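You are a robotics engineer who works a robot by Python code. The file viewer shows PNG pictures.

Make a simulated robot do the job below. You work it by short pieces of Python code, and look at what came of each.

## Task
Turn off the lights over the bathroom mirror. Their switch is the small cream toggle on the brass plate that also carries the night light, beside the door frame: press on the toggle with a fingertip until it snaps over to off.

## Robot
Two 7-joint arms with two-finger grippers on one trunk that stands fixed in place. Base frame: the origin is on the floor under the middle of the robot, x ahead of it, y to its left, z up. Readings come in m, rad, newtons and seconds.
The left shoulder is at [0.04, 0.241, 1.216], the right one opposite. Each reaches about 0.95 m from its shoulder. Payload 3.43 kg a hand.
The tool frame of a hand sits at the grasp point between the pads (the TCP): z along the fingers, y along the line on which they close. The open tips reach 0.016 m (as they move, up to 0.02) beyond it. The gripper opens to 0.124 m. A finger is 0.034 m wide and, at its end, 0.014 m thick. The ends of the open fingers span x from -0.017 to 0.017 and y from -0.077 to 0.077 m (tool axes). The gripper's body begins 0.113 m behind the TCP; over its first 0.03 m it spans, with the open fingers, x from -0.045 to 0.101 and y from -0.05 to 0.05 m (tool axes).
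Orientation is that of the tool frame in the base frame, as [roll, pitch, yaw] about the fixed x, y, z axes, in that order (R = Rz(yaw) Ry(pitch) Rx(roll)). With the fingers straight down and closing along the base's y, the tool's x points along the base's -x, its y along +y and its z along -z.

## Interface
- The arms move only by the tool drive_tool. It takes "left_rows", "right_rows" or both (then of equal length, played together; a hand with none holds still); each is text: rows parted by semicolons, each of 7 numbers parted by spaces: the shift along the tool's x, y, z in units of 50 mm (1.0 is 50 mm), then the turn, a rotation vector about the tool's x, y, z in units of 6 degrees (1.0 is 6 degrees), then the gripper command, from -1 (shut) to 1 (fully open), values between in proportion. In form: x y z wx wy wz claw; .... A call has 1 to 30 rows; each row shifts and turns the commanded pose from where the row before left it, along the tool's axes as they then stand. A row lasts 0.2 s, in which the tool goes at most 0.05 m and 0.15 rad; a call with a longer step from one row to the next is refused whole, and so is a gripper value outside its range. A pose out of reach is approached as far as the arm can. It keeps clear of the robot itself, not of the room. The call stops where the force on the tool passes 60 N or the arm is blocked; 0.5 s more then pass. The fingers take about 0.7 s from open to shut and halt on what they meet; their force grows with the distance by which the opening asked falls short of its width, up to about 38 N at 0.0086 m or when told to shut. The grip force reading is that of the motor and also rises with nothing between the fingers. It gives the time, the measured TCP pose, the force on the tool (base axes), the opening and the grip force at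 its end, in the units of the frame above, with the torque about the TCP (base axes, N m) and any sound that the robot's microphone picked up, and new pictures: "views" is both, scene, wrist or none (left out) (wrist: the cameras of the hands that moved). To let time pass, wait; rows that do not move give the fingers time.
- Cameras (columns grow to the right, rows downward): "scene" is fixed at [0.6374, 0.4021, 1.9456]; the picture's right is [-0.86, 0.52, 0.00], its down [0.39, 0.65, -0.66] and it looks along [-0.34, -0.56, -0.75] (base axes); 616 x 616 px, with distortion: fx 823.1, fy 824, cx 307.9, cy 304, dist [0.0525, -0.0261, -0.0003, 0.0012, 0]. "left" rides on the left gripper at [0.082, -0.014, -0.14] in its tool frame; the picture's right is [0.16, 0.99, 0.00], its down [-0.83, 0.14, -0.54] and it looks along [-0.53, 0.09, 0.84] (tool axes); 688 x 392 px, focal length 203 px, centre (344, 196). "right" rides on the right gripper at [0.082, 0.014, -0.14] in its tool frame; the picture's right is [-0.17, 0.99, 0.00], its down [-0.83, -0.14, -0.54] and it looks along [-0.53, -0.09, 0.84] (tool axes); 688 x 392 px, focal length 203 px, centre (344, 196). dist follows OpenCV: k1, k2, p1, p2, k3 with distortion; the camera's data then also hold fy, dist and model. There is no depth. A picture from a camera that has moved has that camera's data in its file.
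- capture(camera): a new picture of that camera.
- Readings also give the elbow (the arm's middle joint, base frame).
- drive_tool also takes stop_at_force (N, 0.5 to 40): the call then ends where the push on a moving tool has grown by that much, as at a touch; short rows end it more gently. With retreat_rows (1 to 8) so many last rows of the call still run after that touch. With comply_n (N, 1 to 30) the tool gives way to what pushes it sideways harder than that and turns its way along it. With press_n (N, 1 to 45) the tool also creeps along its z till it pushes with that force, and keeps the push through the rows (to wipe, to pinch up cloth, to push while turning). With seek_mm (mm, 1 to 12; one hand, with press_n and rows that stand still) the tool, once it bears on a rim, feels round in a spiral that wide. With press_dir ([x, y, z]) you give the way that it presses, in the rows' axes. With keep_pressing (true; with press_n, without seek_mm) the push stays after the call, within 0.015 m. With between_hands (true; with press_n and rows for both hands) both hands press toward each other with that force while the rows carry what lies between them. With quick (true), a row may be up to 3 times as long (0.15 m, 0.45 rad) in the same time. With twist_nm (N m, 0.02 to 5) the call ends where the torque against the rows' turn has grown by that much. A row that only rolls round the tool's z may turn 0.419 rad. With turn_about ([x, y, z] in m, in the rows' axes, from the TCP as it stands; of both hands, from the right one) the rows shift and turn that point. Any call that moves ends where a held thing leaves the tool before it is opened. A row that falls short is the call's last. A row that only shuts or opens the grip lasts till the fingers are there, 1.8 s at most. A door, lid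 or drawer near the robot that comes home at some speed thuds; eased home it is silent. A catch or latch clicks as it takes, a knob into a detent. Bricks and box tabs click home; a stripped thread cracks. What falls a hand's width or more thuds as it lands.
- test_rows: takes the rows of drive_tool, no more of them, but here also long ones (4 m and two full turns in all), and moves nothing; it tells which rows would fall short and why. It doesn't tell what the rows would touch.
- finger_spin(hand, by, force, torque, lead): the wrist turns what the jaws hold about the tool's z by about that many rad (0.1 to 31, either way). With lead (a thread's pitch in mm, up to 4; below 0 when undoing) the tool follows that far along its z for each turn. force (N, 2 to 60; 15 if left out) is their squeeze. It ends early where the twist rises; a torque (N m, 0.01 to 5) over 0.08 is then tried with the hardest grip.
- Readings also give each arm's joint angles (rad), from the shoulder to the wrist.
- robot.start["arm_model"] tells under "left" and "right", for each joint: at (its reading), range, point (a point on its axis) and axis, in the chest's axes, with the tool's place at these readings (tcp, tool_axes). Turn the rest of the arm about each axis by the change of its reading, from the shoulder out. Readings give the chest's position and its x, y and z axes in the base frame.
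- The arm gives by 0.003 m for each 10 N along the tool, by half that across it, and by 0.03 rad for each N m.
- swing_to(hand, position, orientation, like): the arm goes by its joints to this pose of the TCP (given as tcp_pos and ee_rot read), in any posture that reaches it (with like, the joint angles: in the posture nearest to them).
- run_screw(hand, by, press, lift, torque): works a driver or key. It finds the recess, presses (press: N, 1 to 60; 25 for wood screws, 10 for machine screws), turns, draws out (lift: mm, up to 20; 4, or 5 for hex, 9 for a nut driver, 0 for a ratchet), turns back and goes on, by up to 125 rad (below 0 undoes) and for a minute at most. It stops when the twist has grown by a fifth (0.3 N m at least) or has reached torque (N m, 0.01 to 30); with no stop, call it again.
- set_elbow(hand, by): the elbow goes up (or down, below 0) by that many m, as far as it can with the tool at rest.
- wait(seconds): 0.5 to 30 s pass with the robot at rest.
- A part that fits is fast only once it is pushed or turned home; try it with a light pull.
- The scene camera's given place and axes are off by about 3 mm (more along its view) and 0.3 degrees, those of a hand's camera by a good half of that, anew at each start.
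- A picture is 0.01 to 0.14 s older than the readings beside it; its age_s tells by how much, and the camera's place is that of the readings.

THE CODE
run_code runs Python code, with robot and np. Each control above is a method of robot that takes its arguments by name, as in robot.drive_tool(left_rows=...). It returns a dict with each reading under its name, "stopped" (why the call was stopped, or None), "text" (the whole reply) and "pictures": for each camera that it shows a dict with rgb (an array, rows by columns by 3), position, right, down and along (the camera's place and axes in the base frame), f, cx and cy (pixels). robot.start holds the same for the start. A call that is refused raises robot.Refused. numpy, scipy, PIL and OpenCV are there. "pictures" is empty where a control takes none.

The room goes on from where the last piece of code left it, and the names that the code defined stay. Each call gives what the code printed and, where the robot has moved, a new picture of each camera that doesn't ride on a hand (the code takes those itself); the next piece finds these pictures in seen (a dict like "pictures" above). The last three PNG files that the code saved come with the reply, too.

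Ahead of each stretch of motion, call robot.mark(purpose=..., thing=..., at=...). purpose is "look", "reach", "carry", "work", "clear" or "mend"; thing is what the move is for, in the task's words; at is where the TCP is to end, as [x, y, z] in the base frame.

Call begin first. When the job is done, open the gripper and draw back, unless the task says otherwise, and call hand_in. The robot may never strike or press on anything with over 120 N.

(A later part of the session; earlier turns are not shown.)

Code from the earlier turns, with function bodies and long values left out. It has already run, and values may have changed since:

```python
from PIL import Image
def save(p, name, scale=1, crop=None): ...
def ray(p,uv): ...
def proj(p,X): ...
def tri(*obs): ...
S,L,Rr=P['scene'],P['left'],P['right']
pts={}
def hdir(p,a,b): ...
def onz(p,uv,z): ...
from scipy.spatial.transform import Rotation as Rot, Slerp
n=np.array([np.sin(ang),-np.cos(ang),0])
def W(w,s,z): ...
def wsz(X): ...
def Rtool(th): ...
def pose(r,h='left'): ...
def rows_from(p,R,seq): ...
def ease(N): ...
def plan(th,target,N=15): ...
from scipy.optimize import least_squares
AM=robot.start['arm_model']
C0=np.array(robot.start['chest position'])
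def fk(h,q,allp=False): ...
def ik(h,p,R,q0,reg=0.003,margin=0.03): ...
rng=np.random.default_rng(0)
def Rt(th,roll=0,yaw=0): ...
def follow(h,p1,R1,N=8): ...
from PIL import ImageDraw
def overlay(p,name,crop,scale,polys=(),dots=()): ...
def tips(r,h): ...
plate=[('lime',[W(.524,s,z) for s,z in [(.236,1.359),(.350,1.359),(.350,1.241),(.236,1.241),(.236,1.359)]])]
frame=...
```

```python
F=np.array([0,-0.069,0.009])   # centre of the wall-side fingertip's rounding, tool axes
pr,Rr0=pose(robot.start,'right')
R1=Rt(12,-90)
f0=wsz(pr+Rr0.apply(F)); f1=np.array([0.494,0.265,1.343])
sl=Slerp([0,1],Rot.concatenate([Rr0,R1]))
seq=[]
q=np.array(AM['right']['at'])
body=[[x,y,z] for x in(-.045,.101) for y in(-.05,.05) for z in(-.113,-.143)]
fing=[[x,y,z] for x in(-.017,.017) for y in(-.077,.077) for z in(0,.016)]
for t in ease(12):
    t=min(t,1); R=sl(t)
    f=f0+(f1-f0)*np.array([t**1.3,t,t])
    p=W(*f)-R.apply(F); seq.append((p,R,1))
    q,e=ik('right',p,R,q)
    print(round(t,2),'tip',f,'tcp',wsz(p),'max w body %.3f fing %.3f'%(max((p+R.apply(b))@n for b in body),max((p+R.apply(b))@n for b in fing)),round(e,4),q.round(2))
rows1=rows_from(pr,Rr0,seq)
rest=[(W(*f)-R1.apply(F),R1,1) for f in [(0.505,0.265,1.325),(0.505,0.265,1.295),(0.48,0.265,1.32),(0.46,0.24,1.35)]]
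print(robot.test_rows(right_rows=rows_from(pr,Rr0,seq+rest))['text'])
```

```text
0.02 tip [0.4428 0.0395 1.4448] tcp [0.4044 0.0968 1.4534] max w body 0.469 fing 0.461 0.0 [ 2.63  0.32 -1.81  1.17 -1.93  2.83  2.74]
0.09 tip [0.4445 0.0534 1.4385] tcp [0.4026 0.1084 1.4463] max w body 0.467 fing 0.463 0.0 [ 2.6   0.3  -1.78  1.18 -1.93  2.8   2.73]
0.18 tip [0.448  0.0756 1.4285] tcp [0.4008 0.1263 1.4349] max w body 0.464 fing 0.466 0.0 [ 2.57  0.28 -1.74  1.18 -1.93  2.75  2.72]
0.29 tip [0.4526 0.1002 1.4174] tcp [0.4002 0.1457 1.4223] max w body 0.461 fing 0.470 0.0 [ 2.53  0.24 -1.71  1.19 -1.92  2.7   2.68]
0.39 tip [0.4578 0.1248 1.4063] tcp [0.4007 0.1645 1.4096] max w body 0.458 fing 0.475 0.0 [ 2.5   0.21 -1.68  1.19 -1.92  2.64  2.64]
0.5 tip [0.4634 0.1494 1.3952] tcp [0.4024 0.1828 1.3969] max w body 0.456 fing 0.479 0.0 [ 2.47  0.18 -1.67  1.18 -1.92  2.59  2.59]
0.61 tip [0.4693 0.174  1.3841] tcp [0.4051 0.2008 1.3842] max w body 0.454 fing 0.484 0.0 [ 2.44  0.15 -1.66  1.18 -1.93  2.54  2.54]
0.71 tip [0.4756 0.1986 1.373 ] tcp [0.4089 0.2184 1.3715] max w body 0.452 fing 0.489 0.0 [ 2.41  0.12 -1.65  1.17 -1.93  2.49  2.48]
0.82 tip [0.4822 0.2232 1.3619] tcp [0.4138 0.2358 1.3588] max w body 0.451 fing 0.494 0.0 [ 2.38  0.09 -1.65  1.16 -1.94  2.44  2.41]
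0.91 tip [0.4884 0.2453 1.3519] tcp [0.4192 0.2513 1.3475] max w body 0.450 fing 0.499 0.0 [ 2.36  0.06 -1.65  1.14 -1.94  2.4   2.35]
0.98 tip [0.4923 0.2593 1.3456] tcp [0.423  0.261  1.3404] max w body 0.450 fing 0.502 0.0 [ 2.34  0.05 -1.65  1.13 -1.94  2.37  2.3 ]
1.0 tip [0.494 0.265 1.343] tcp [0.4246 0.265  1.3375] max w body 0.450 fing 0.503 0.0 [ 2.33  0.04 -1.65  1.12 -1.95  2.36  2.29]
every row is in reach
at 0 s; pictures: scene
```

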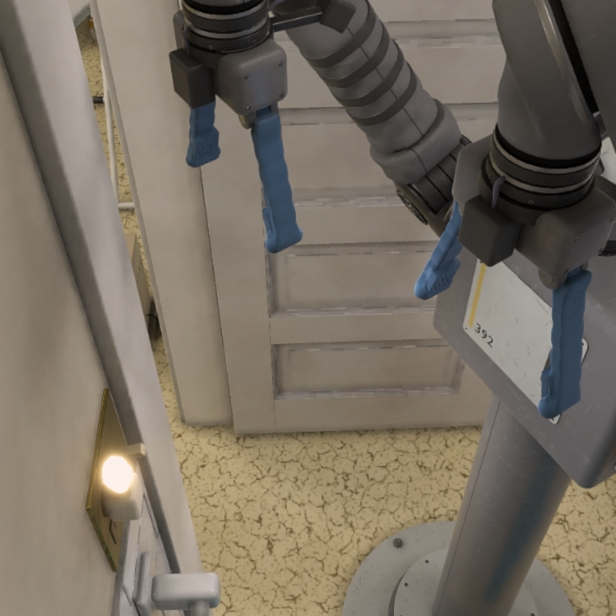

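```python
f1=np.array([0.493,0.264,1.343]); seq=[]
for t in ease(12):
    t=min(t,1); R=sl(t); f=f0+(f1-f0)*np.array([t**1.6,t,t]); seq.append((W(*f)-R.apply(F),R,1))
rows1=rows_from(pr,Rr0,seq)
robot.mark(purpose="reach",thing="the small cream toggle on the brass plate",at=[float(x) for x in seq[-1][0]])
r1=robot.drive_tool(right_rows=rows1,views="both")
print(r1['text'])
p1,Rm=pose(r1,'right'); print(wsz(p1+Rm.apply(F)),np.degrees((Rm*R1.inv()).as_rotvec()))
S1=r1['pictures']['scene']; Rr1=r1['pictures']['right']; L1=robot.capture(camera='left')['pictures']['left']
save(Rr1,'right.png',2)
overlay(S1,'scene.png',(70,350,210,520),7,tips(r1,'right'))
save(L1,'left.png',2)
```

```text
t: 2.9
left_tcp_pos: [0.3123, 0.1336, 1.4556]
left_ee_rot: [-3.139, 0.003, -3.076]
left_wrist_force: [-0.6, -0.1, -0.1]
left_ft_torque: [-0.01, 0.01, -0.01]
left_grip_width: 0.124
left_finger_force: 0.2
left_joint angles: [2.847, 0.459, -1.913, 1.44, -2.513, -2.646, 2.192]
left_elbow: [0.1506, 0.3771, 1.5406]
right_tcp_pos: [0.4985, 0.0267, 1.3381]
right_ee_rot: [-2.934, 0.0, -2.072]
right_wrist_force: [0.4, -0.2, 0.2]
right_ft_torque: [-0.01, 0.02, -0.02]
right_grip_width: 0.1237
right_finger_force: 0.1
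right_joint angles: [2.33, 0.049, -1.644, 1.136, -1.955, 2.363, 2.292]
right_elbow: [0.3057, -0.2279, 1.4683]
right joints allow a turn about the tool's z of: [1.047, -5.236]
chest position: [-0.0008, -0.0007, 1.2156]
chest axes: [[1.0, 0.0, 0.0], [0.0, 1.0, 0.0], [0.0, 0.0, 1.0]]
[0.4938 0.2628 1.3435] [ 0.0508  0.0928 -0.0169]
at 3 s; pictures: scene, right.png, scene.png, left.png
```

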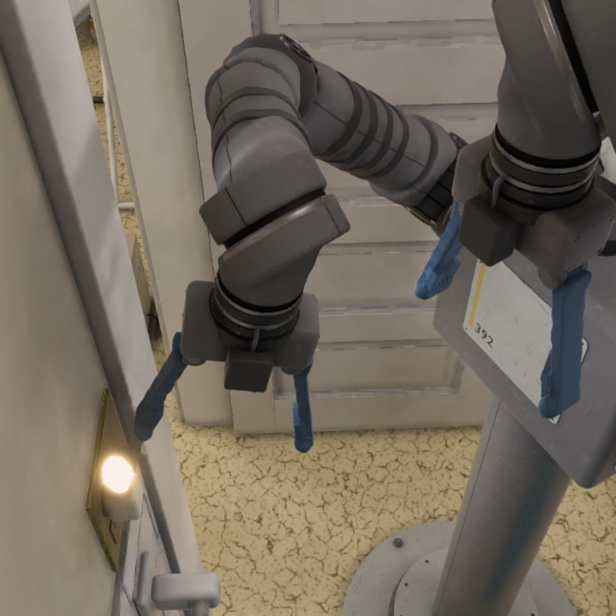

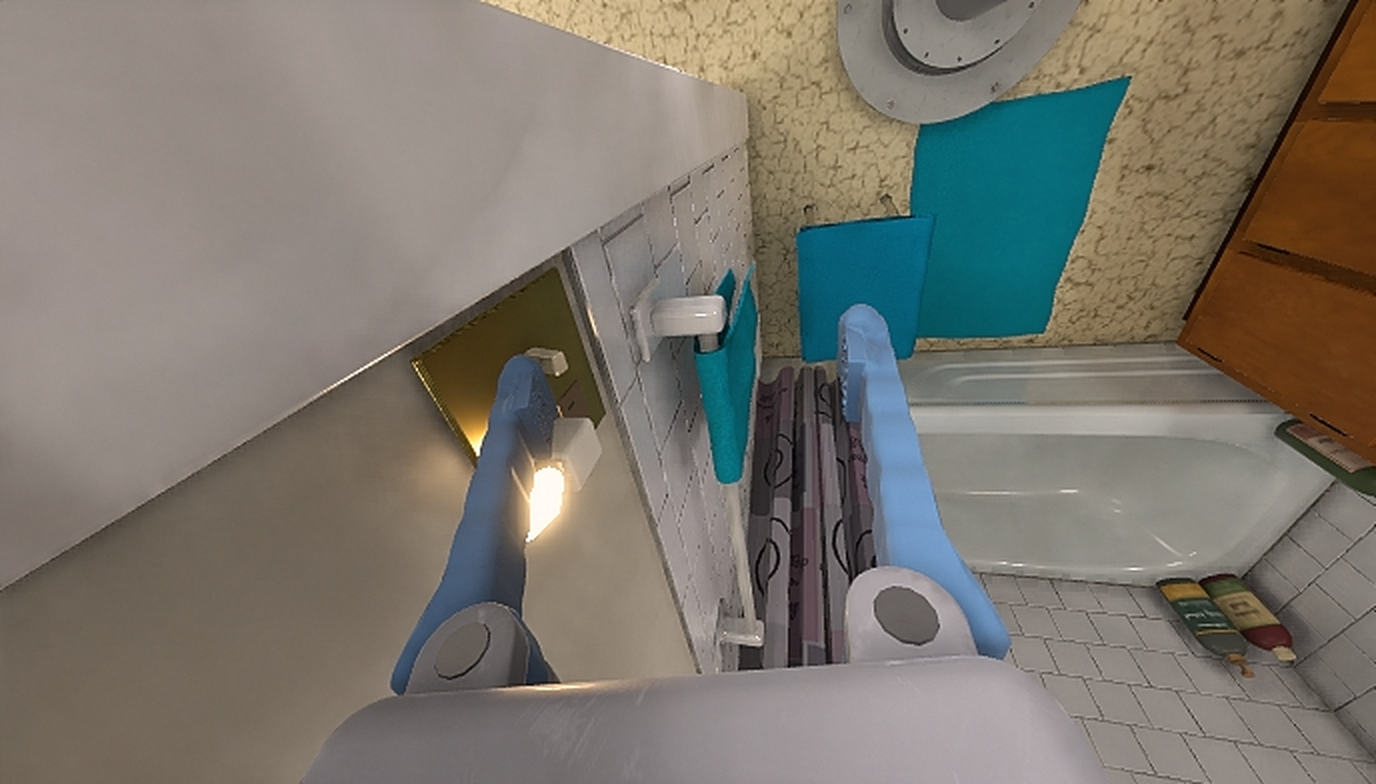

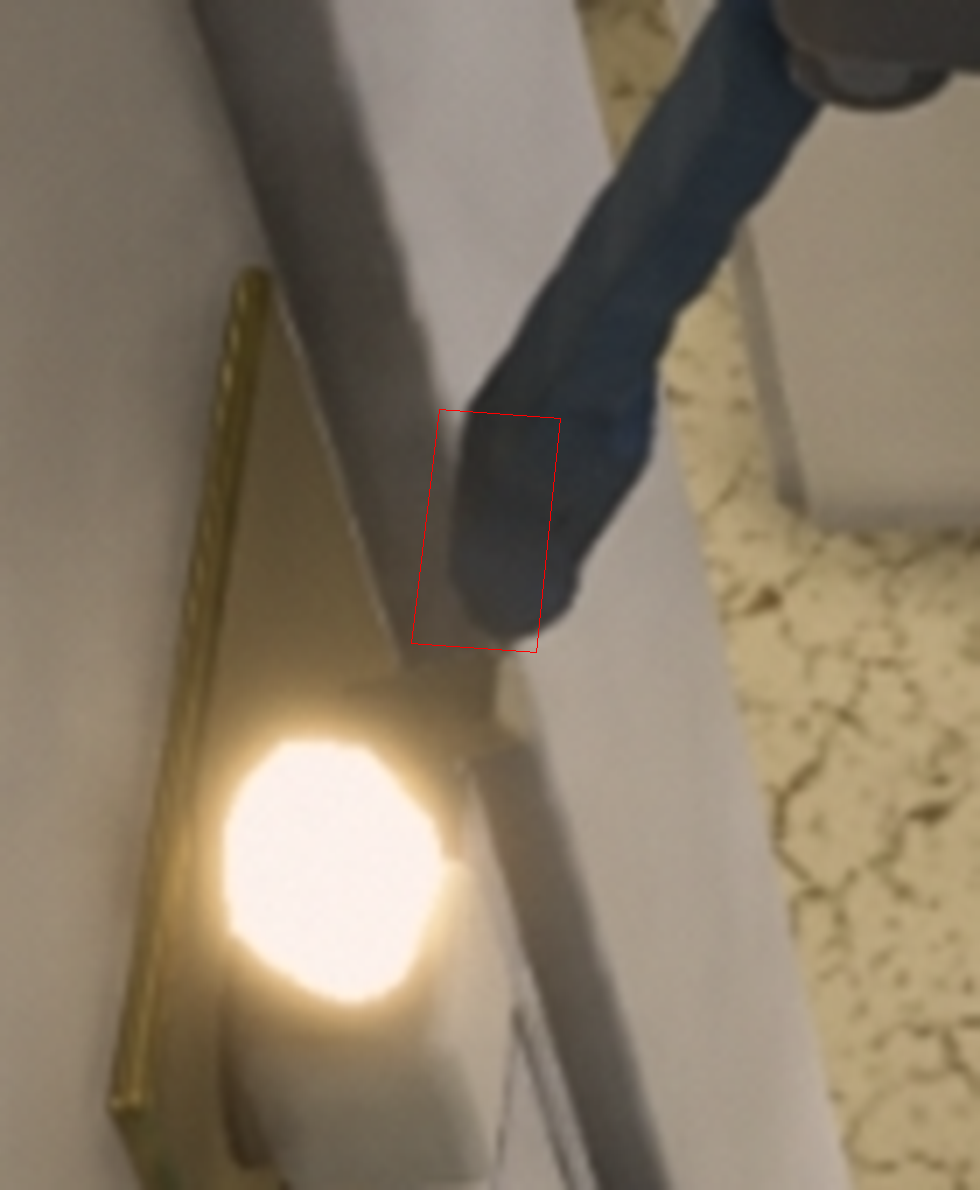

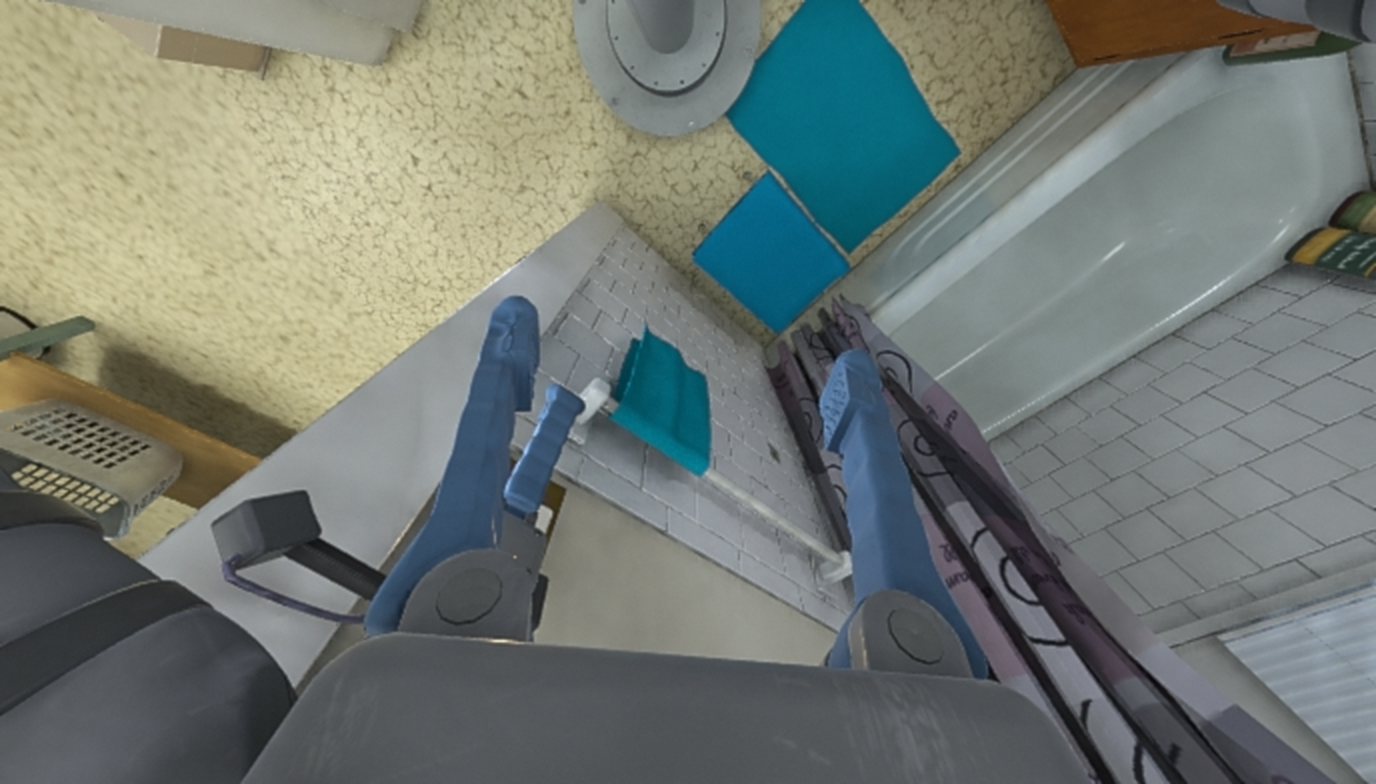

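```python
save(Rr1,'right_z.png',20,(250,160,300,205))
overlay(Rr1,'right.png',(190,110,330,280),6,tips(r1,'right')+plate,[('red',pts['tip'][0])])
save(S,'scene.png',24,(120,435,156,465))
```

```text
at 3 s; pictures: right_z.png, right.png, scene.png
```

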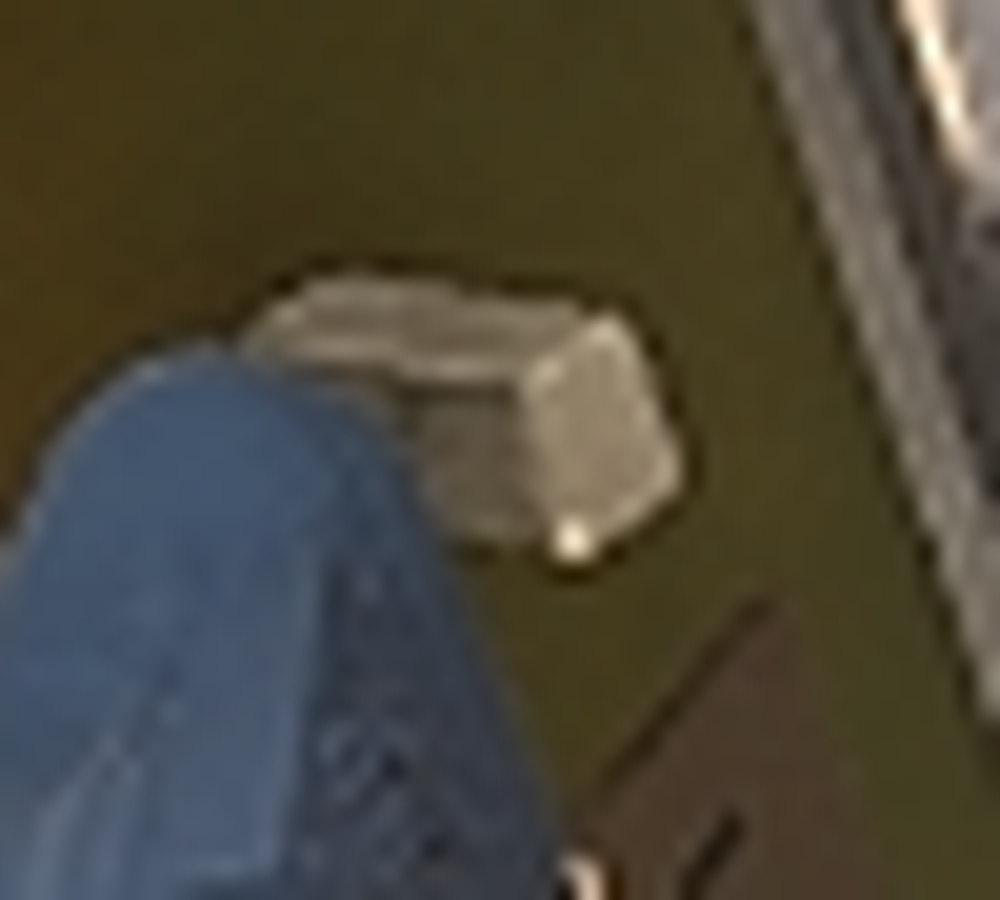

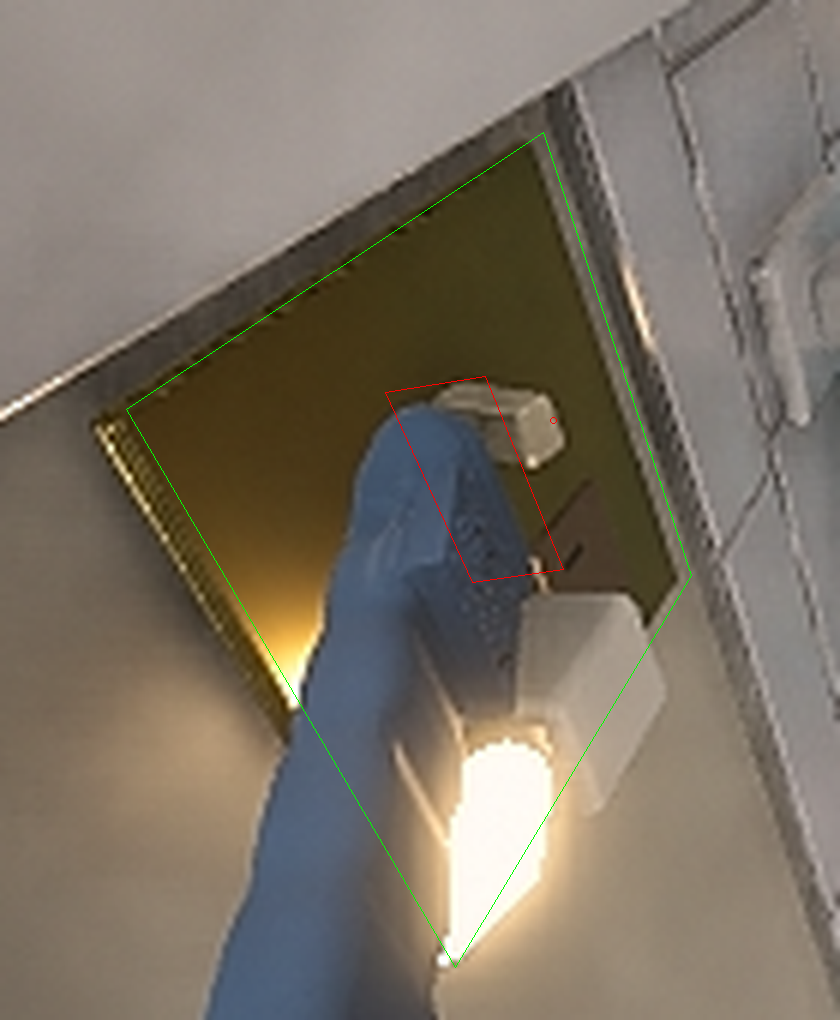

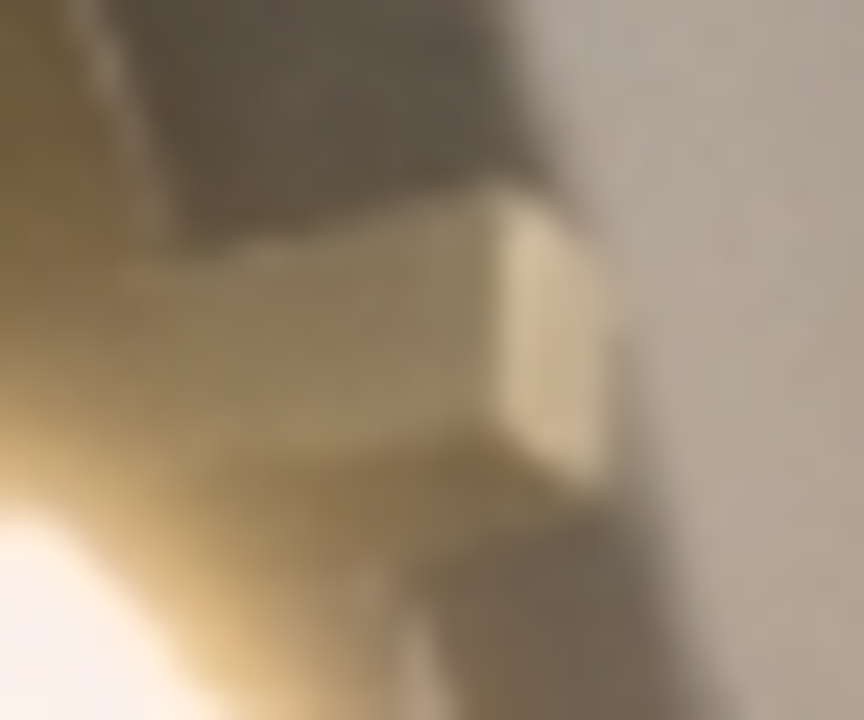

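```python
s_=lambda u,v:(S,(120+u/24-.5,435+v/24-.5)); r_=lambda u,v:(Rr1,(250+u/20-.5,160+v/20-.5))
for k,(A,B) in dict(top_door=(s_(500,180),r_(515,378)),top_nl=(s_(490,425),r_(560,560)),bot_door=(s_(620,260),r_(620,310)),bot_nl=(s_(605,505),r_(690,480))).items():
    X,e=tri(A,B); print(k,wsz(X),e)
X,e=tri(r_(597,432),(Rr,(412.8,221.8))); print('tip from two hand pics',wsz(X),e)
X,e=tri((Rr1,(190+105/6-.5,110+422/6-.5)),(S,(106.8,388))); print('plate corner',wsz(X),e)
X,e=tri((Rr1,(190+105/6-.5,110+422/6-.5)),(Rr,(370+335/12-.5,190+695/12-.5))); print('plate corner hh',wsz(X),e)
X,e=tri((Rr1,(190+678/6-.5,110+583/6-.5)),(S,(115,570.3))); print('plate corner2',wsz(X),e)
def onw(p,uv,w):
    o,d=ray(p,uv); return wsz(o+d*(w-o@n)/(d@n))
print('base',onw(*r_(240,350),.525),onw(*r_(335,275),.525))
print('night light edge',onw(Rr1,(190+630/6-.5,110+595/6-.5),.497),onw(Rr1,(190+555/6-.5,110+700/6-.5),.497))
```

```text
top_door [0.5    0.2637 1.3131] [0.0022, 0.0022]
top_nl [0.5    0.274  1.3138] [0.0031, 0.0031]
bot_door [0.4968 0.2634 1.307 ] [0.0025, 0.0025]
bot_nl [0.4965 0.2736 1.3066] [0.0026, 0.0026]
tip from two hand pics [0.5098 0.2746 1.2972] [0.0007, 0.0007]
plate corner [0.5235 0.2373 1.3606] [0.0022, 0.0022]
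plate corner hh [0.5307 0.2382 1.3569] [0.0004, 0.0004]
plate corner2 [0.5244 0.3503 1.2439] [0.0021, 0.0021]
base [0.525  0.2654 1.3041] [0.525  0.2659 1.2945]
night light edge [0.497  0.3051 1.3083] [0.497  0.3039 1.3387]
at 3 s; pictures: none, as the robot has not moved
```

```python
path=[(0.496,0.2645,1.3415),(0.499,0.266,1.338),(0.502,0.267,1.3342),(0.504,0.268,1.3298),(0.505,0.268,1.325),(0.505,0.268,1.3205),(0.505,0.268,1.3165),(0.505,0.268,1.313),(0.505,0.268,1.310),(0.505,0.268,1.307),(0.5048,0.268,1.3045),(0.5045,0.268,1.3025)]
seq=[(W(*f)-Rm.apply(F),Rm,1) for f in path]
robot.mark(purpose="work",thing="the small cream toggle on the brass plate",at=[float(x) for x in seq[-1][0]])
r2=robot.drive_tool(right_rows=rows_from(p1,Rm,seq),stop_at_force=11,views="both")
print(r2['text'])
p2,Rm2=pose(r2,'right'); print(wsz(p2+Rm2.apply(F)))
S2=r2['pictures']['scene']; Rr2=r2['pictures']['right']
save(Rr2,'right.png',2)
save(Rr2,'right_z.png',10,(220,150,320,240))
save(S2,'scene.png',7,(70,380,210,520))
print(S1['rgb'].mean(),S2['rgb'].mean())
```

```text
t: 5.5
left_tcp_pos: [0.3121, 0.1337, 1.4557]
left_ee_rot: [-3.139, 0.003, -3.076]
left_wrist_force: [-0.4, 0.8, 0.2]
left_ft_torque: [0.0, 0.01, -0.05]
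left_grip_width: 0.124
left_finger_force: 0.1
left_joint angles: [2.847, 0.459, -1.913, 1.44, -2.513, -2.646, 2.192]
left_elbow: [0.1506, 0.3771, 1.5406]
right_tcp_pos: [0.5101, 0.0261, 1.2984]
right_ee_rot: [-2.929, 0.006, -2.074]
right_wrist_force: [-0.2, -0.1, 4.5]
right_ft_torque: [-0.17, -0.31, -0.03]
right_grip_width: 0.1237
right_finger_force: 0.3
right_joint angles: [2.251, 0.08, -1.62, 1.225, -1.979, 2.288, 2.395]
right_elbow: [0.3266, -0.2373, 1.4447]
right joints allow a turn about the tool's z of: [0.873, -5.411]
chest position: [-0.001, -0.0007, 1.2156]
chest axes: [[1.0, 0.0, 0.0001], [0.0, 1.0, 0.0], [-0.0001, 0.0, 1.0]]
heard: click
[0.5042 0.2677 1.3042]
104.65038107185023 75.00723316185979
at 6 s; pictures: scene, right.png, right_z.png, scene.png
```

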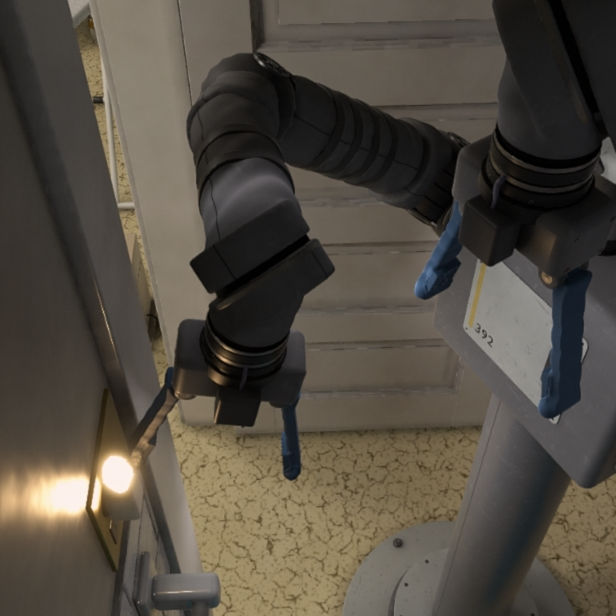

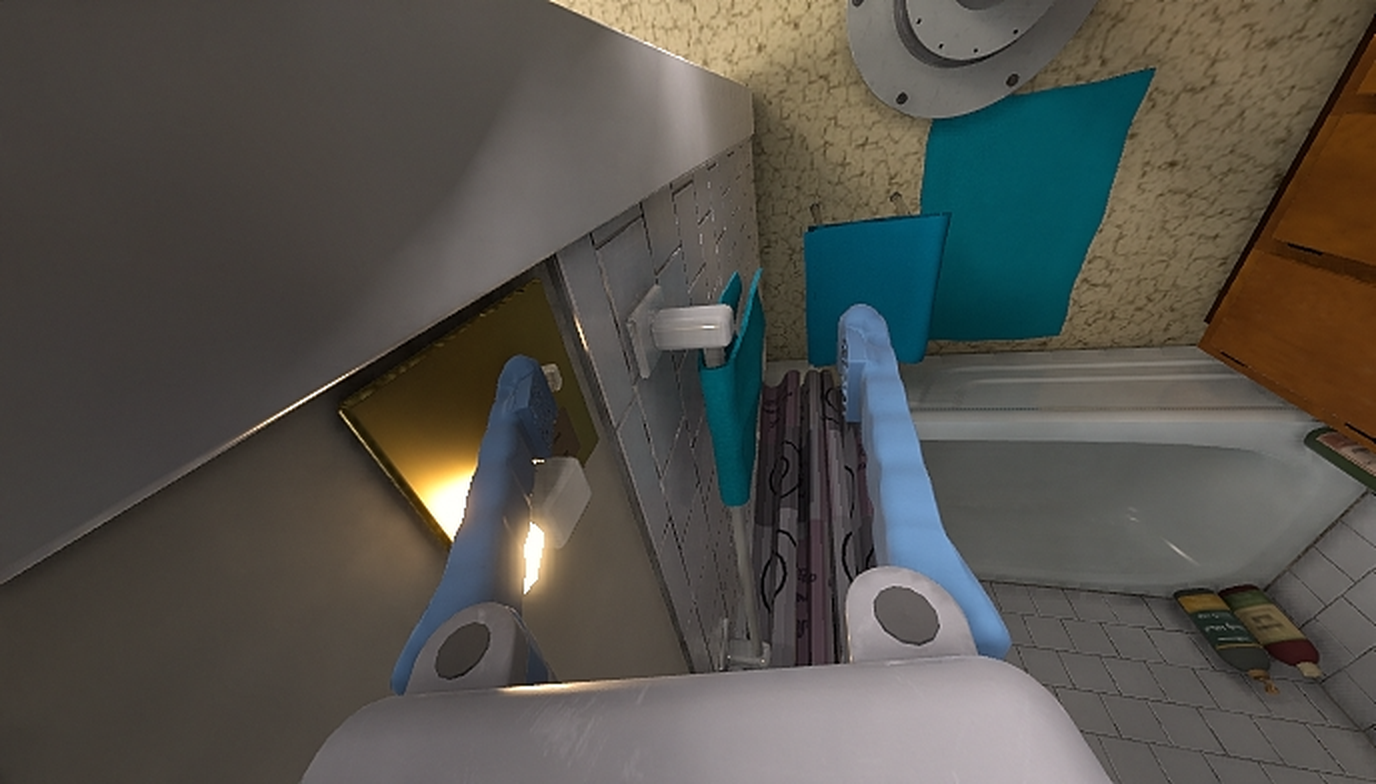

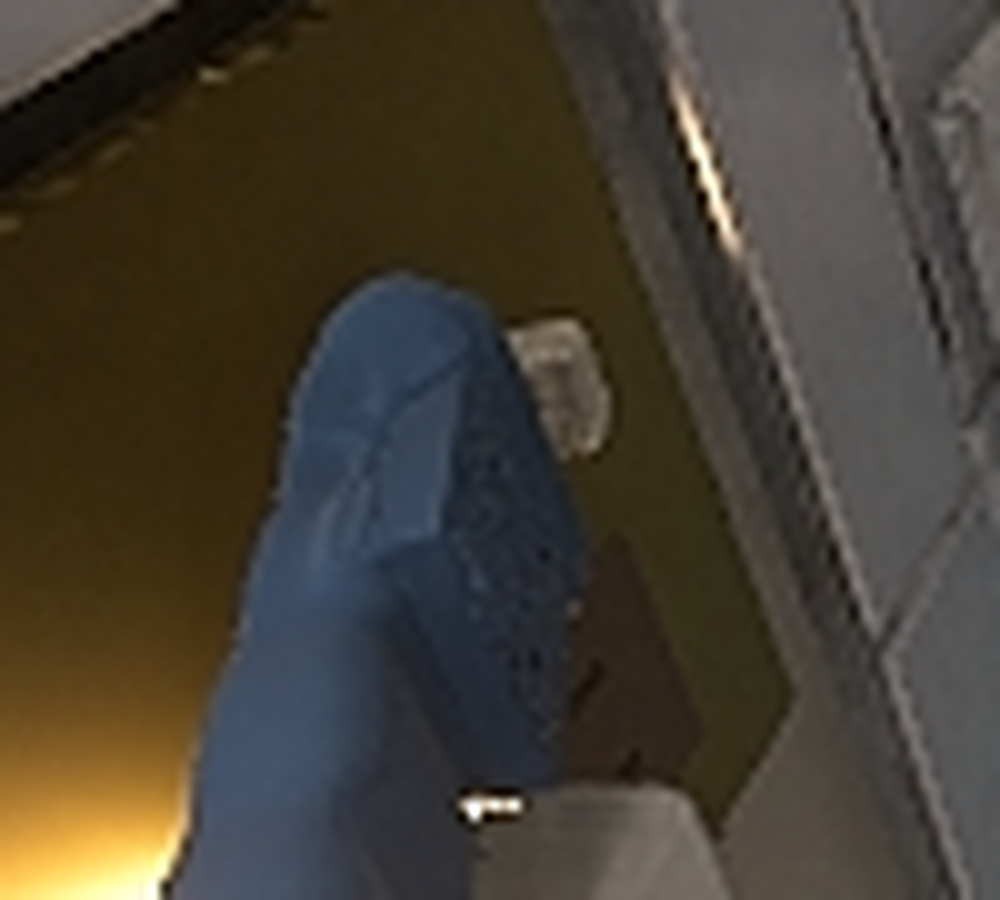

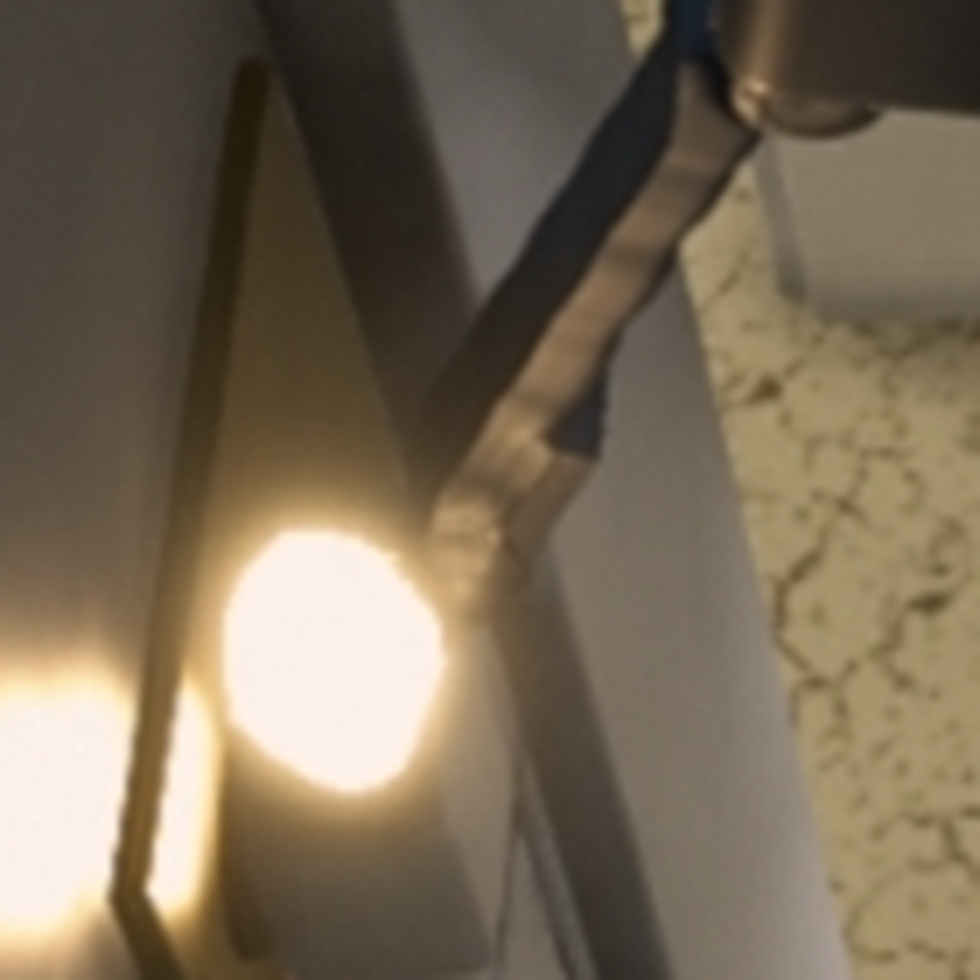

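```python
fa=wsz(p2+Rm2.apply(F)); fb=np.array([0.465,0.268,1.355]); fc=np.array([0.45,0.15,1.40])
sl2=Slerp([0,1],Rot.concatenate([Rm2,Rt(0,-90)]))
seq=[]
for t in ease(9):
    t=min(t,1); f=(1-t)**2*fa+2*t*(1-t)*fb+t*t*fc; R=sl2(t); p=W(*f)-R.apply(F); seq.append((p,R,1))
    print(f,'max w body %.3f fing %.3f'%(max((p+R.apply(b))@n for b in body),max((p+R.apply(b))@n for b in fing)))
rows3=rows_from(p2,Rm2,seq)
tt=robot.test_rows(right_rows=rows3)['text']; print(tt)
if 'every row is in reach' in tt:
    robot.mark(purpose="clear",thing="the small cream toggle on the brass plate",at=[float(x) for x in seq[-1][0]])
    r3=robot.drive_tool(right_rows=rows3,views="both")
    print(r3['text'])
    S3=r3['pictures']['scene']; Rr3=r3['pictures']['right']
    save(Rr3,'right.png',2)
    u,v=proj(Rr3,W(.51,.269,1.3)).astype(int)
    tog=lambda d:[W(.527,.272,1.300),W(.527-.028*np.cos(np.radians(d)),.272,1.300+.028*np.sin(np.radians(d)))]
    overlay(Rr3,'right_z.png',(u-40,v-40,u+40,v+40),12,[('red',tog(25)),('lime',tog(-25))])
    save(S3,'scene.png',7,(70,380,210,520))
    print(S3['rgb'].mean())
```

```text
[0.5014 0.2675 1.3079] max w body 0.458 fing 0.511
[0.4948 0.2659 1.3168] max w body 0.454 fing 0.504
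[0.4851 0.2595 1.3308] max w body 0.447 fing 0.494
[0.4754 0.2469 1.346 ] max w body 0.442 fing 0.484
[0.467  0.2285 1.361 ] max w body 0.437 fing 0.476
[0.4597 0.2043 1.3757] max w body 0.434 fing 0.468
[0.4541 0.1777 1.3887] max w body 0.432 fing 0.462
[0.4511 0.1584 1.3967] max w body 0.431 fing 0.459
[0.45 0.15 1.4 ] max w body 0.431 fing 0.458
every row is in reach
t: 7.9
left_tcp_pos: [0.3124, 0.1336, 1.4556]
left_ee_rot: [-3.139, 0.003, -3.076]
left_wrist_force: [-0.6, 0.2, -0.3]
left_ft_torque: [0.02, 0.01, -0.04]
left_grip_width: 0.124
left_finger_force: 0.1
left_joint angles: [2.847, 0.459, -1.913, 1.44, -2.513, -2.646, 2.192]
left_elbow: [0.1506, 0.3771, 1.5406]
right_tcp_pos: [0.4049, -0.0504, 1.409]
right_ee_rot: [3.141, 0.001, -2.073]
right_wrist_force: [-0.2, 0.5, -0.3]
right_ft_torque: [0.01, 0.01, 0.0]
right_grip_width: 0.1237
right_finger_force: 0.0
right_joint angles: [2.494, 0.278, -1.649, 1.265, -1.799, 2.597, 2.145]
right_elbow: [0.2574, -0.3129, 1.5028]
right joints allow a turn about the tool's z of: [0.873, -5.061]
chest position: [-0.0007, -0.0007, 1.2156]
chest axes: [[1.0, 0.0, -0.0001], [0.0, 1.0, 0.0], [0.0001, 0.0, 1.0]]
77.61399213611064
at 8 s; pictures: scene, right.png, right_z.png, scene.png
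```

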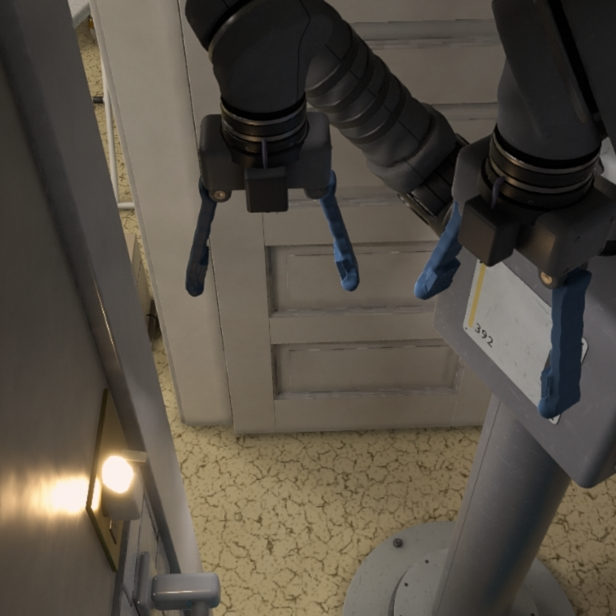

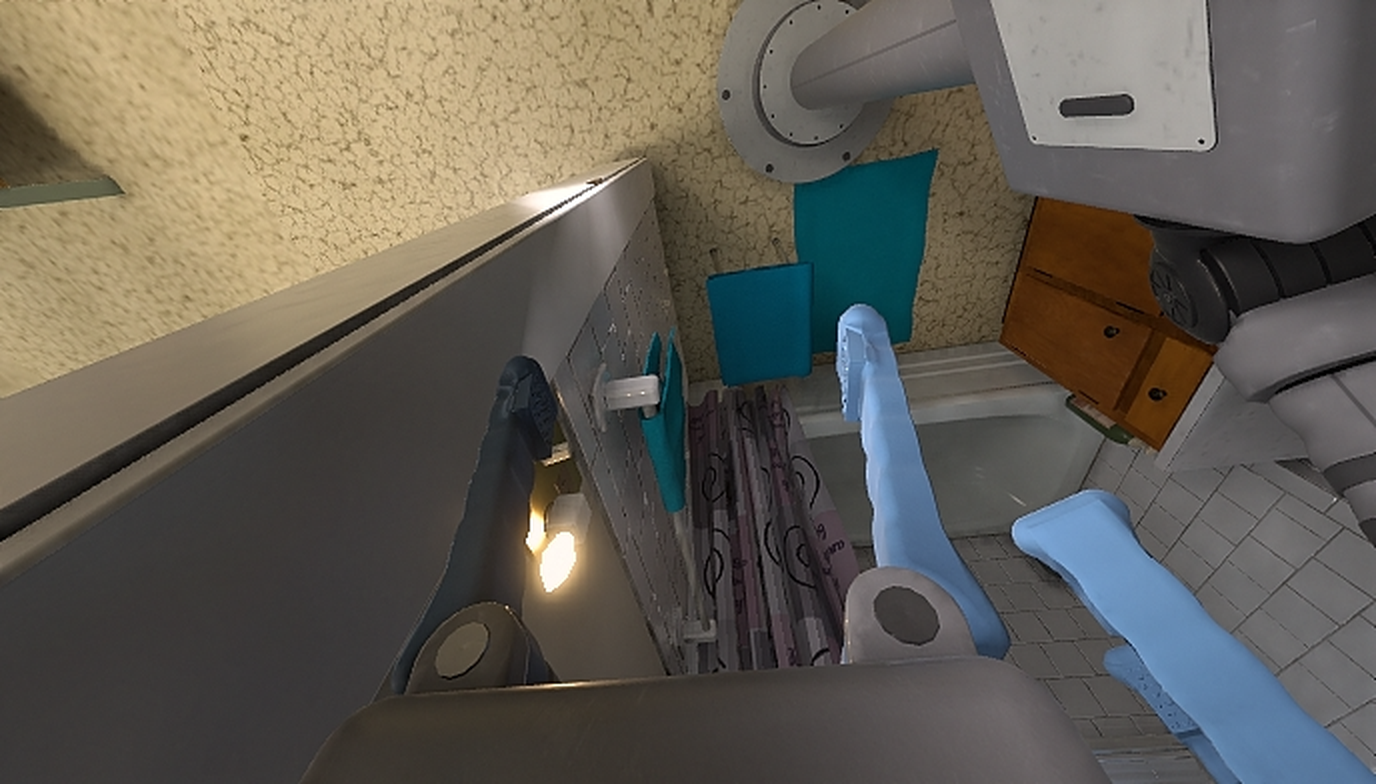

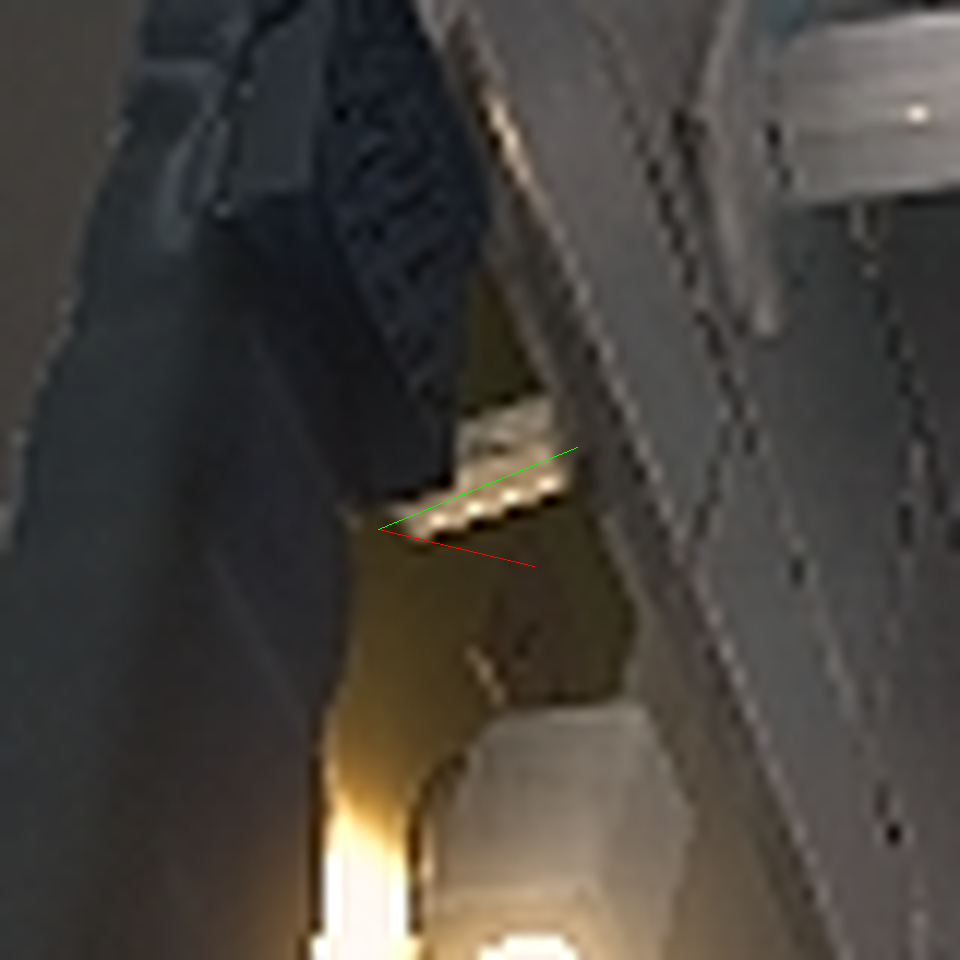

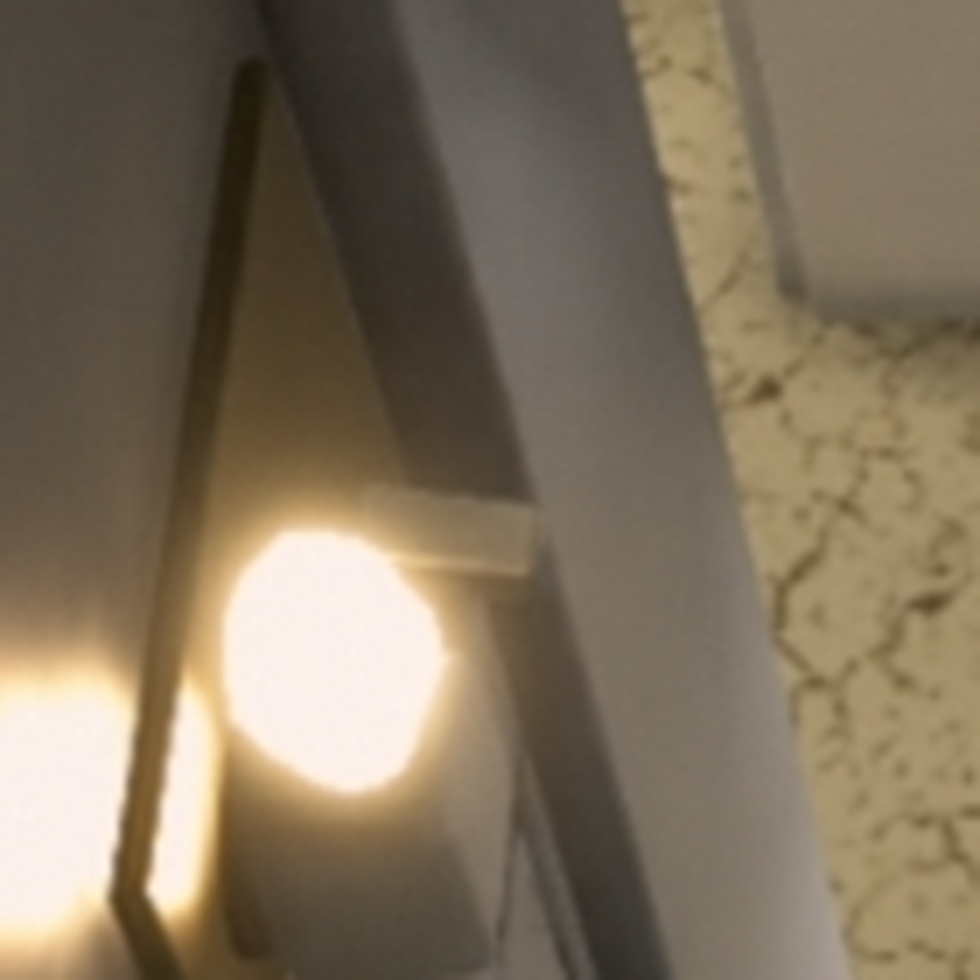

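Request:
hand_in()

```text
Handed in.
```

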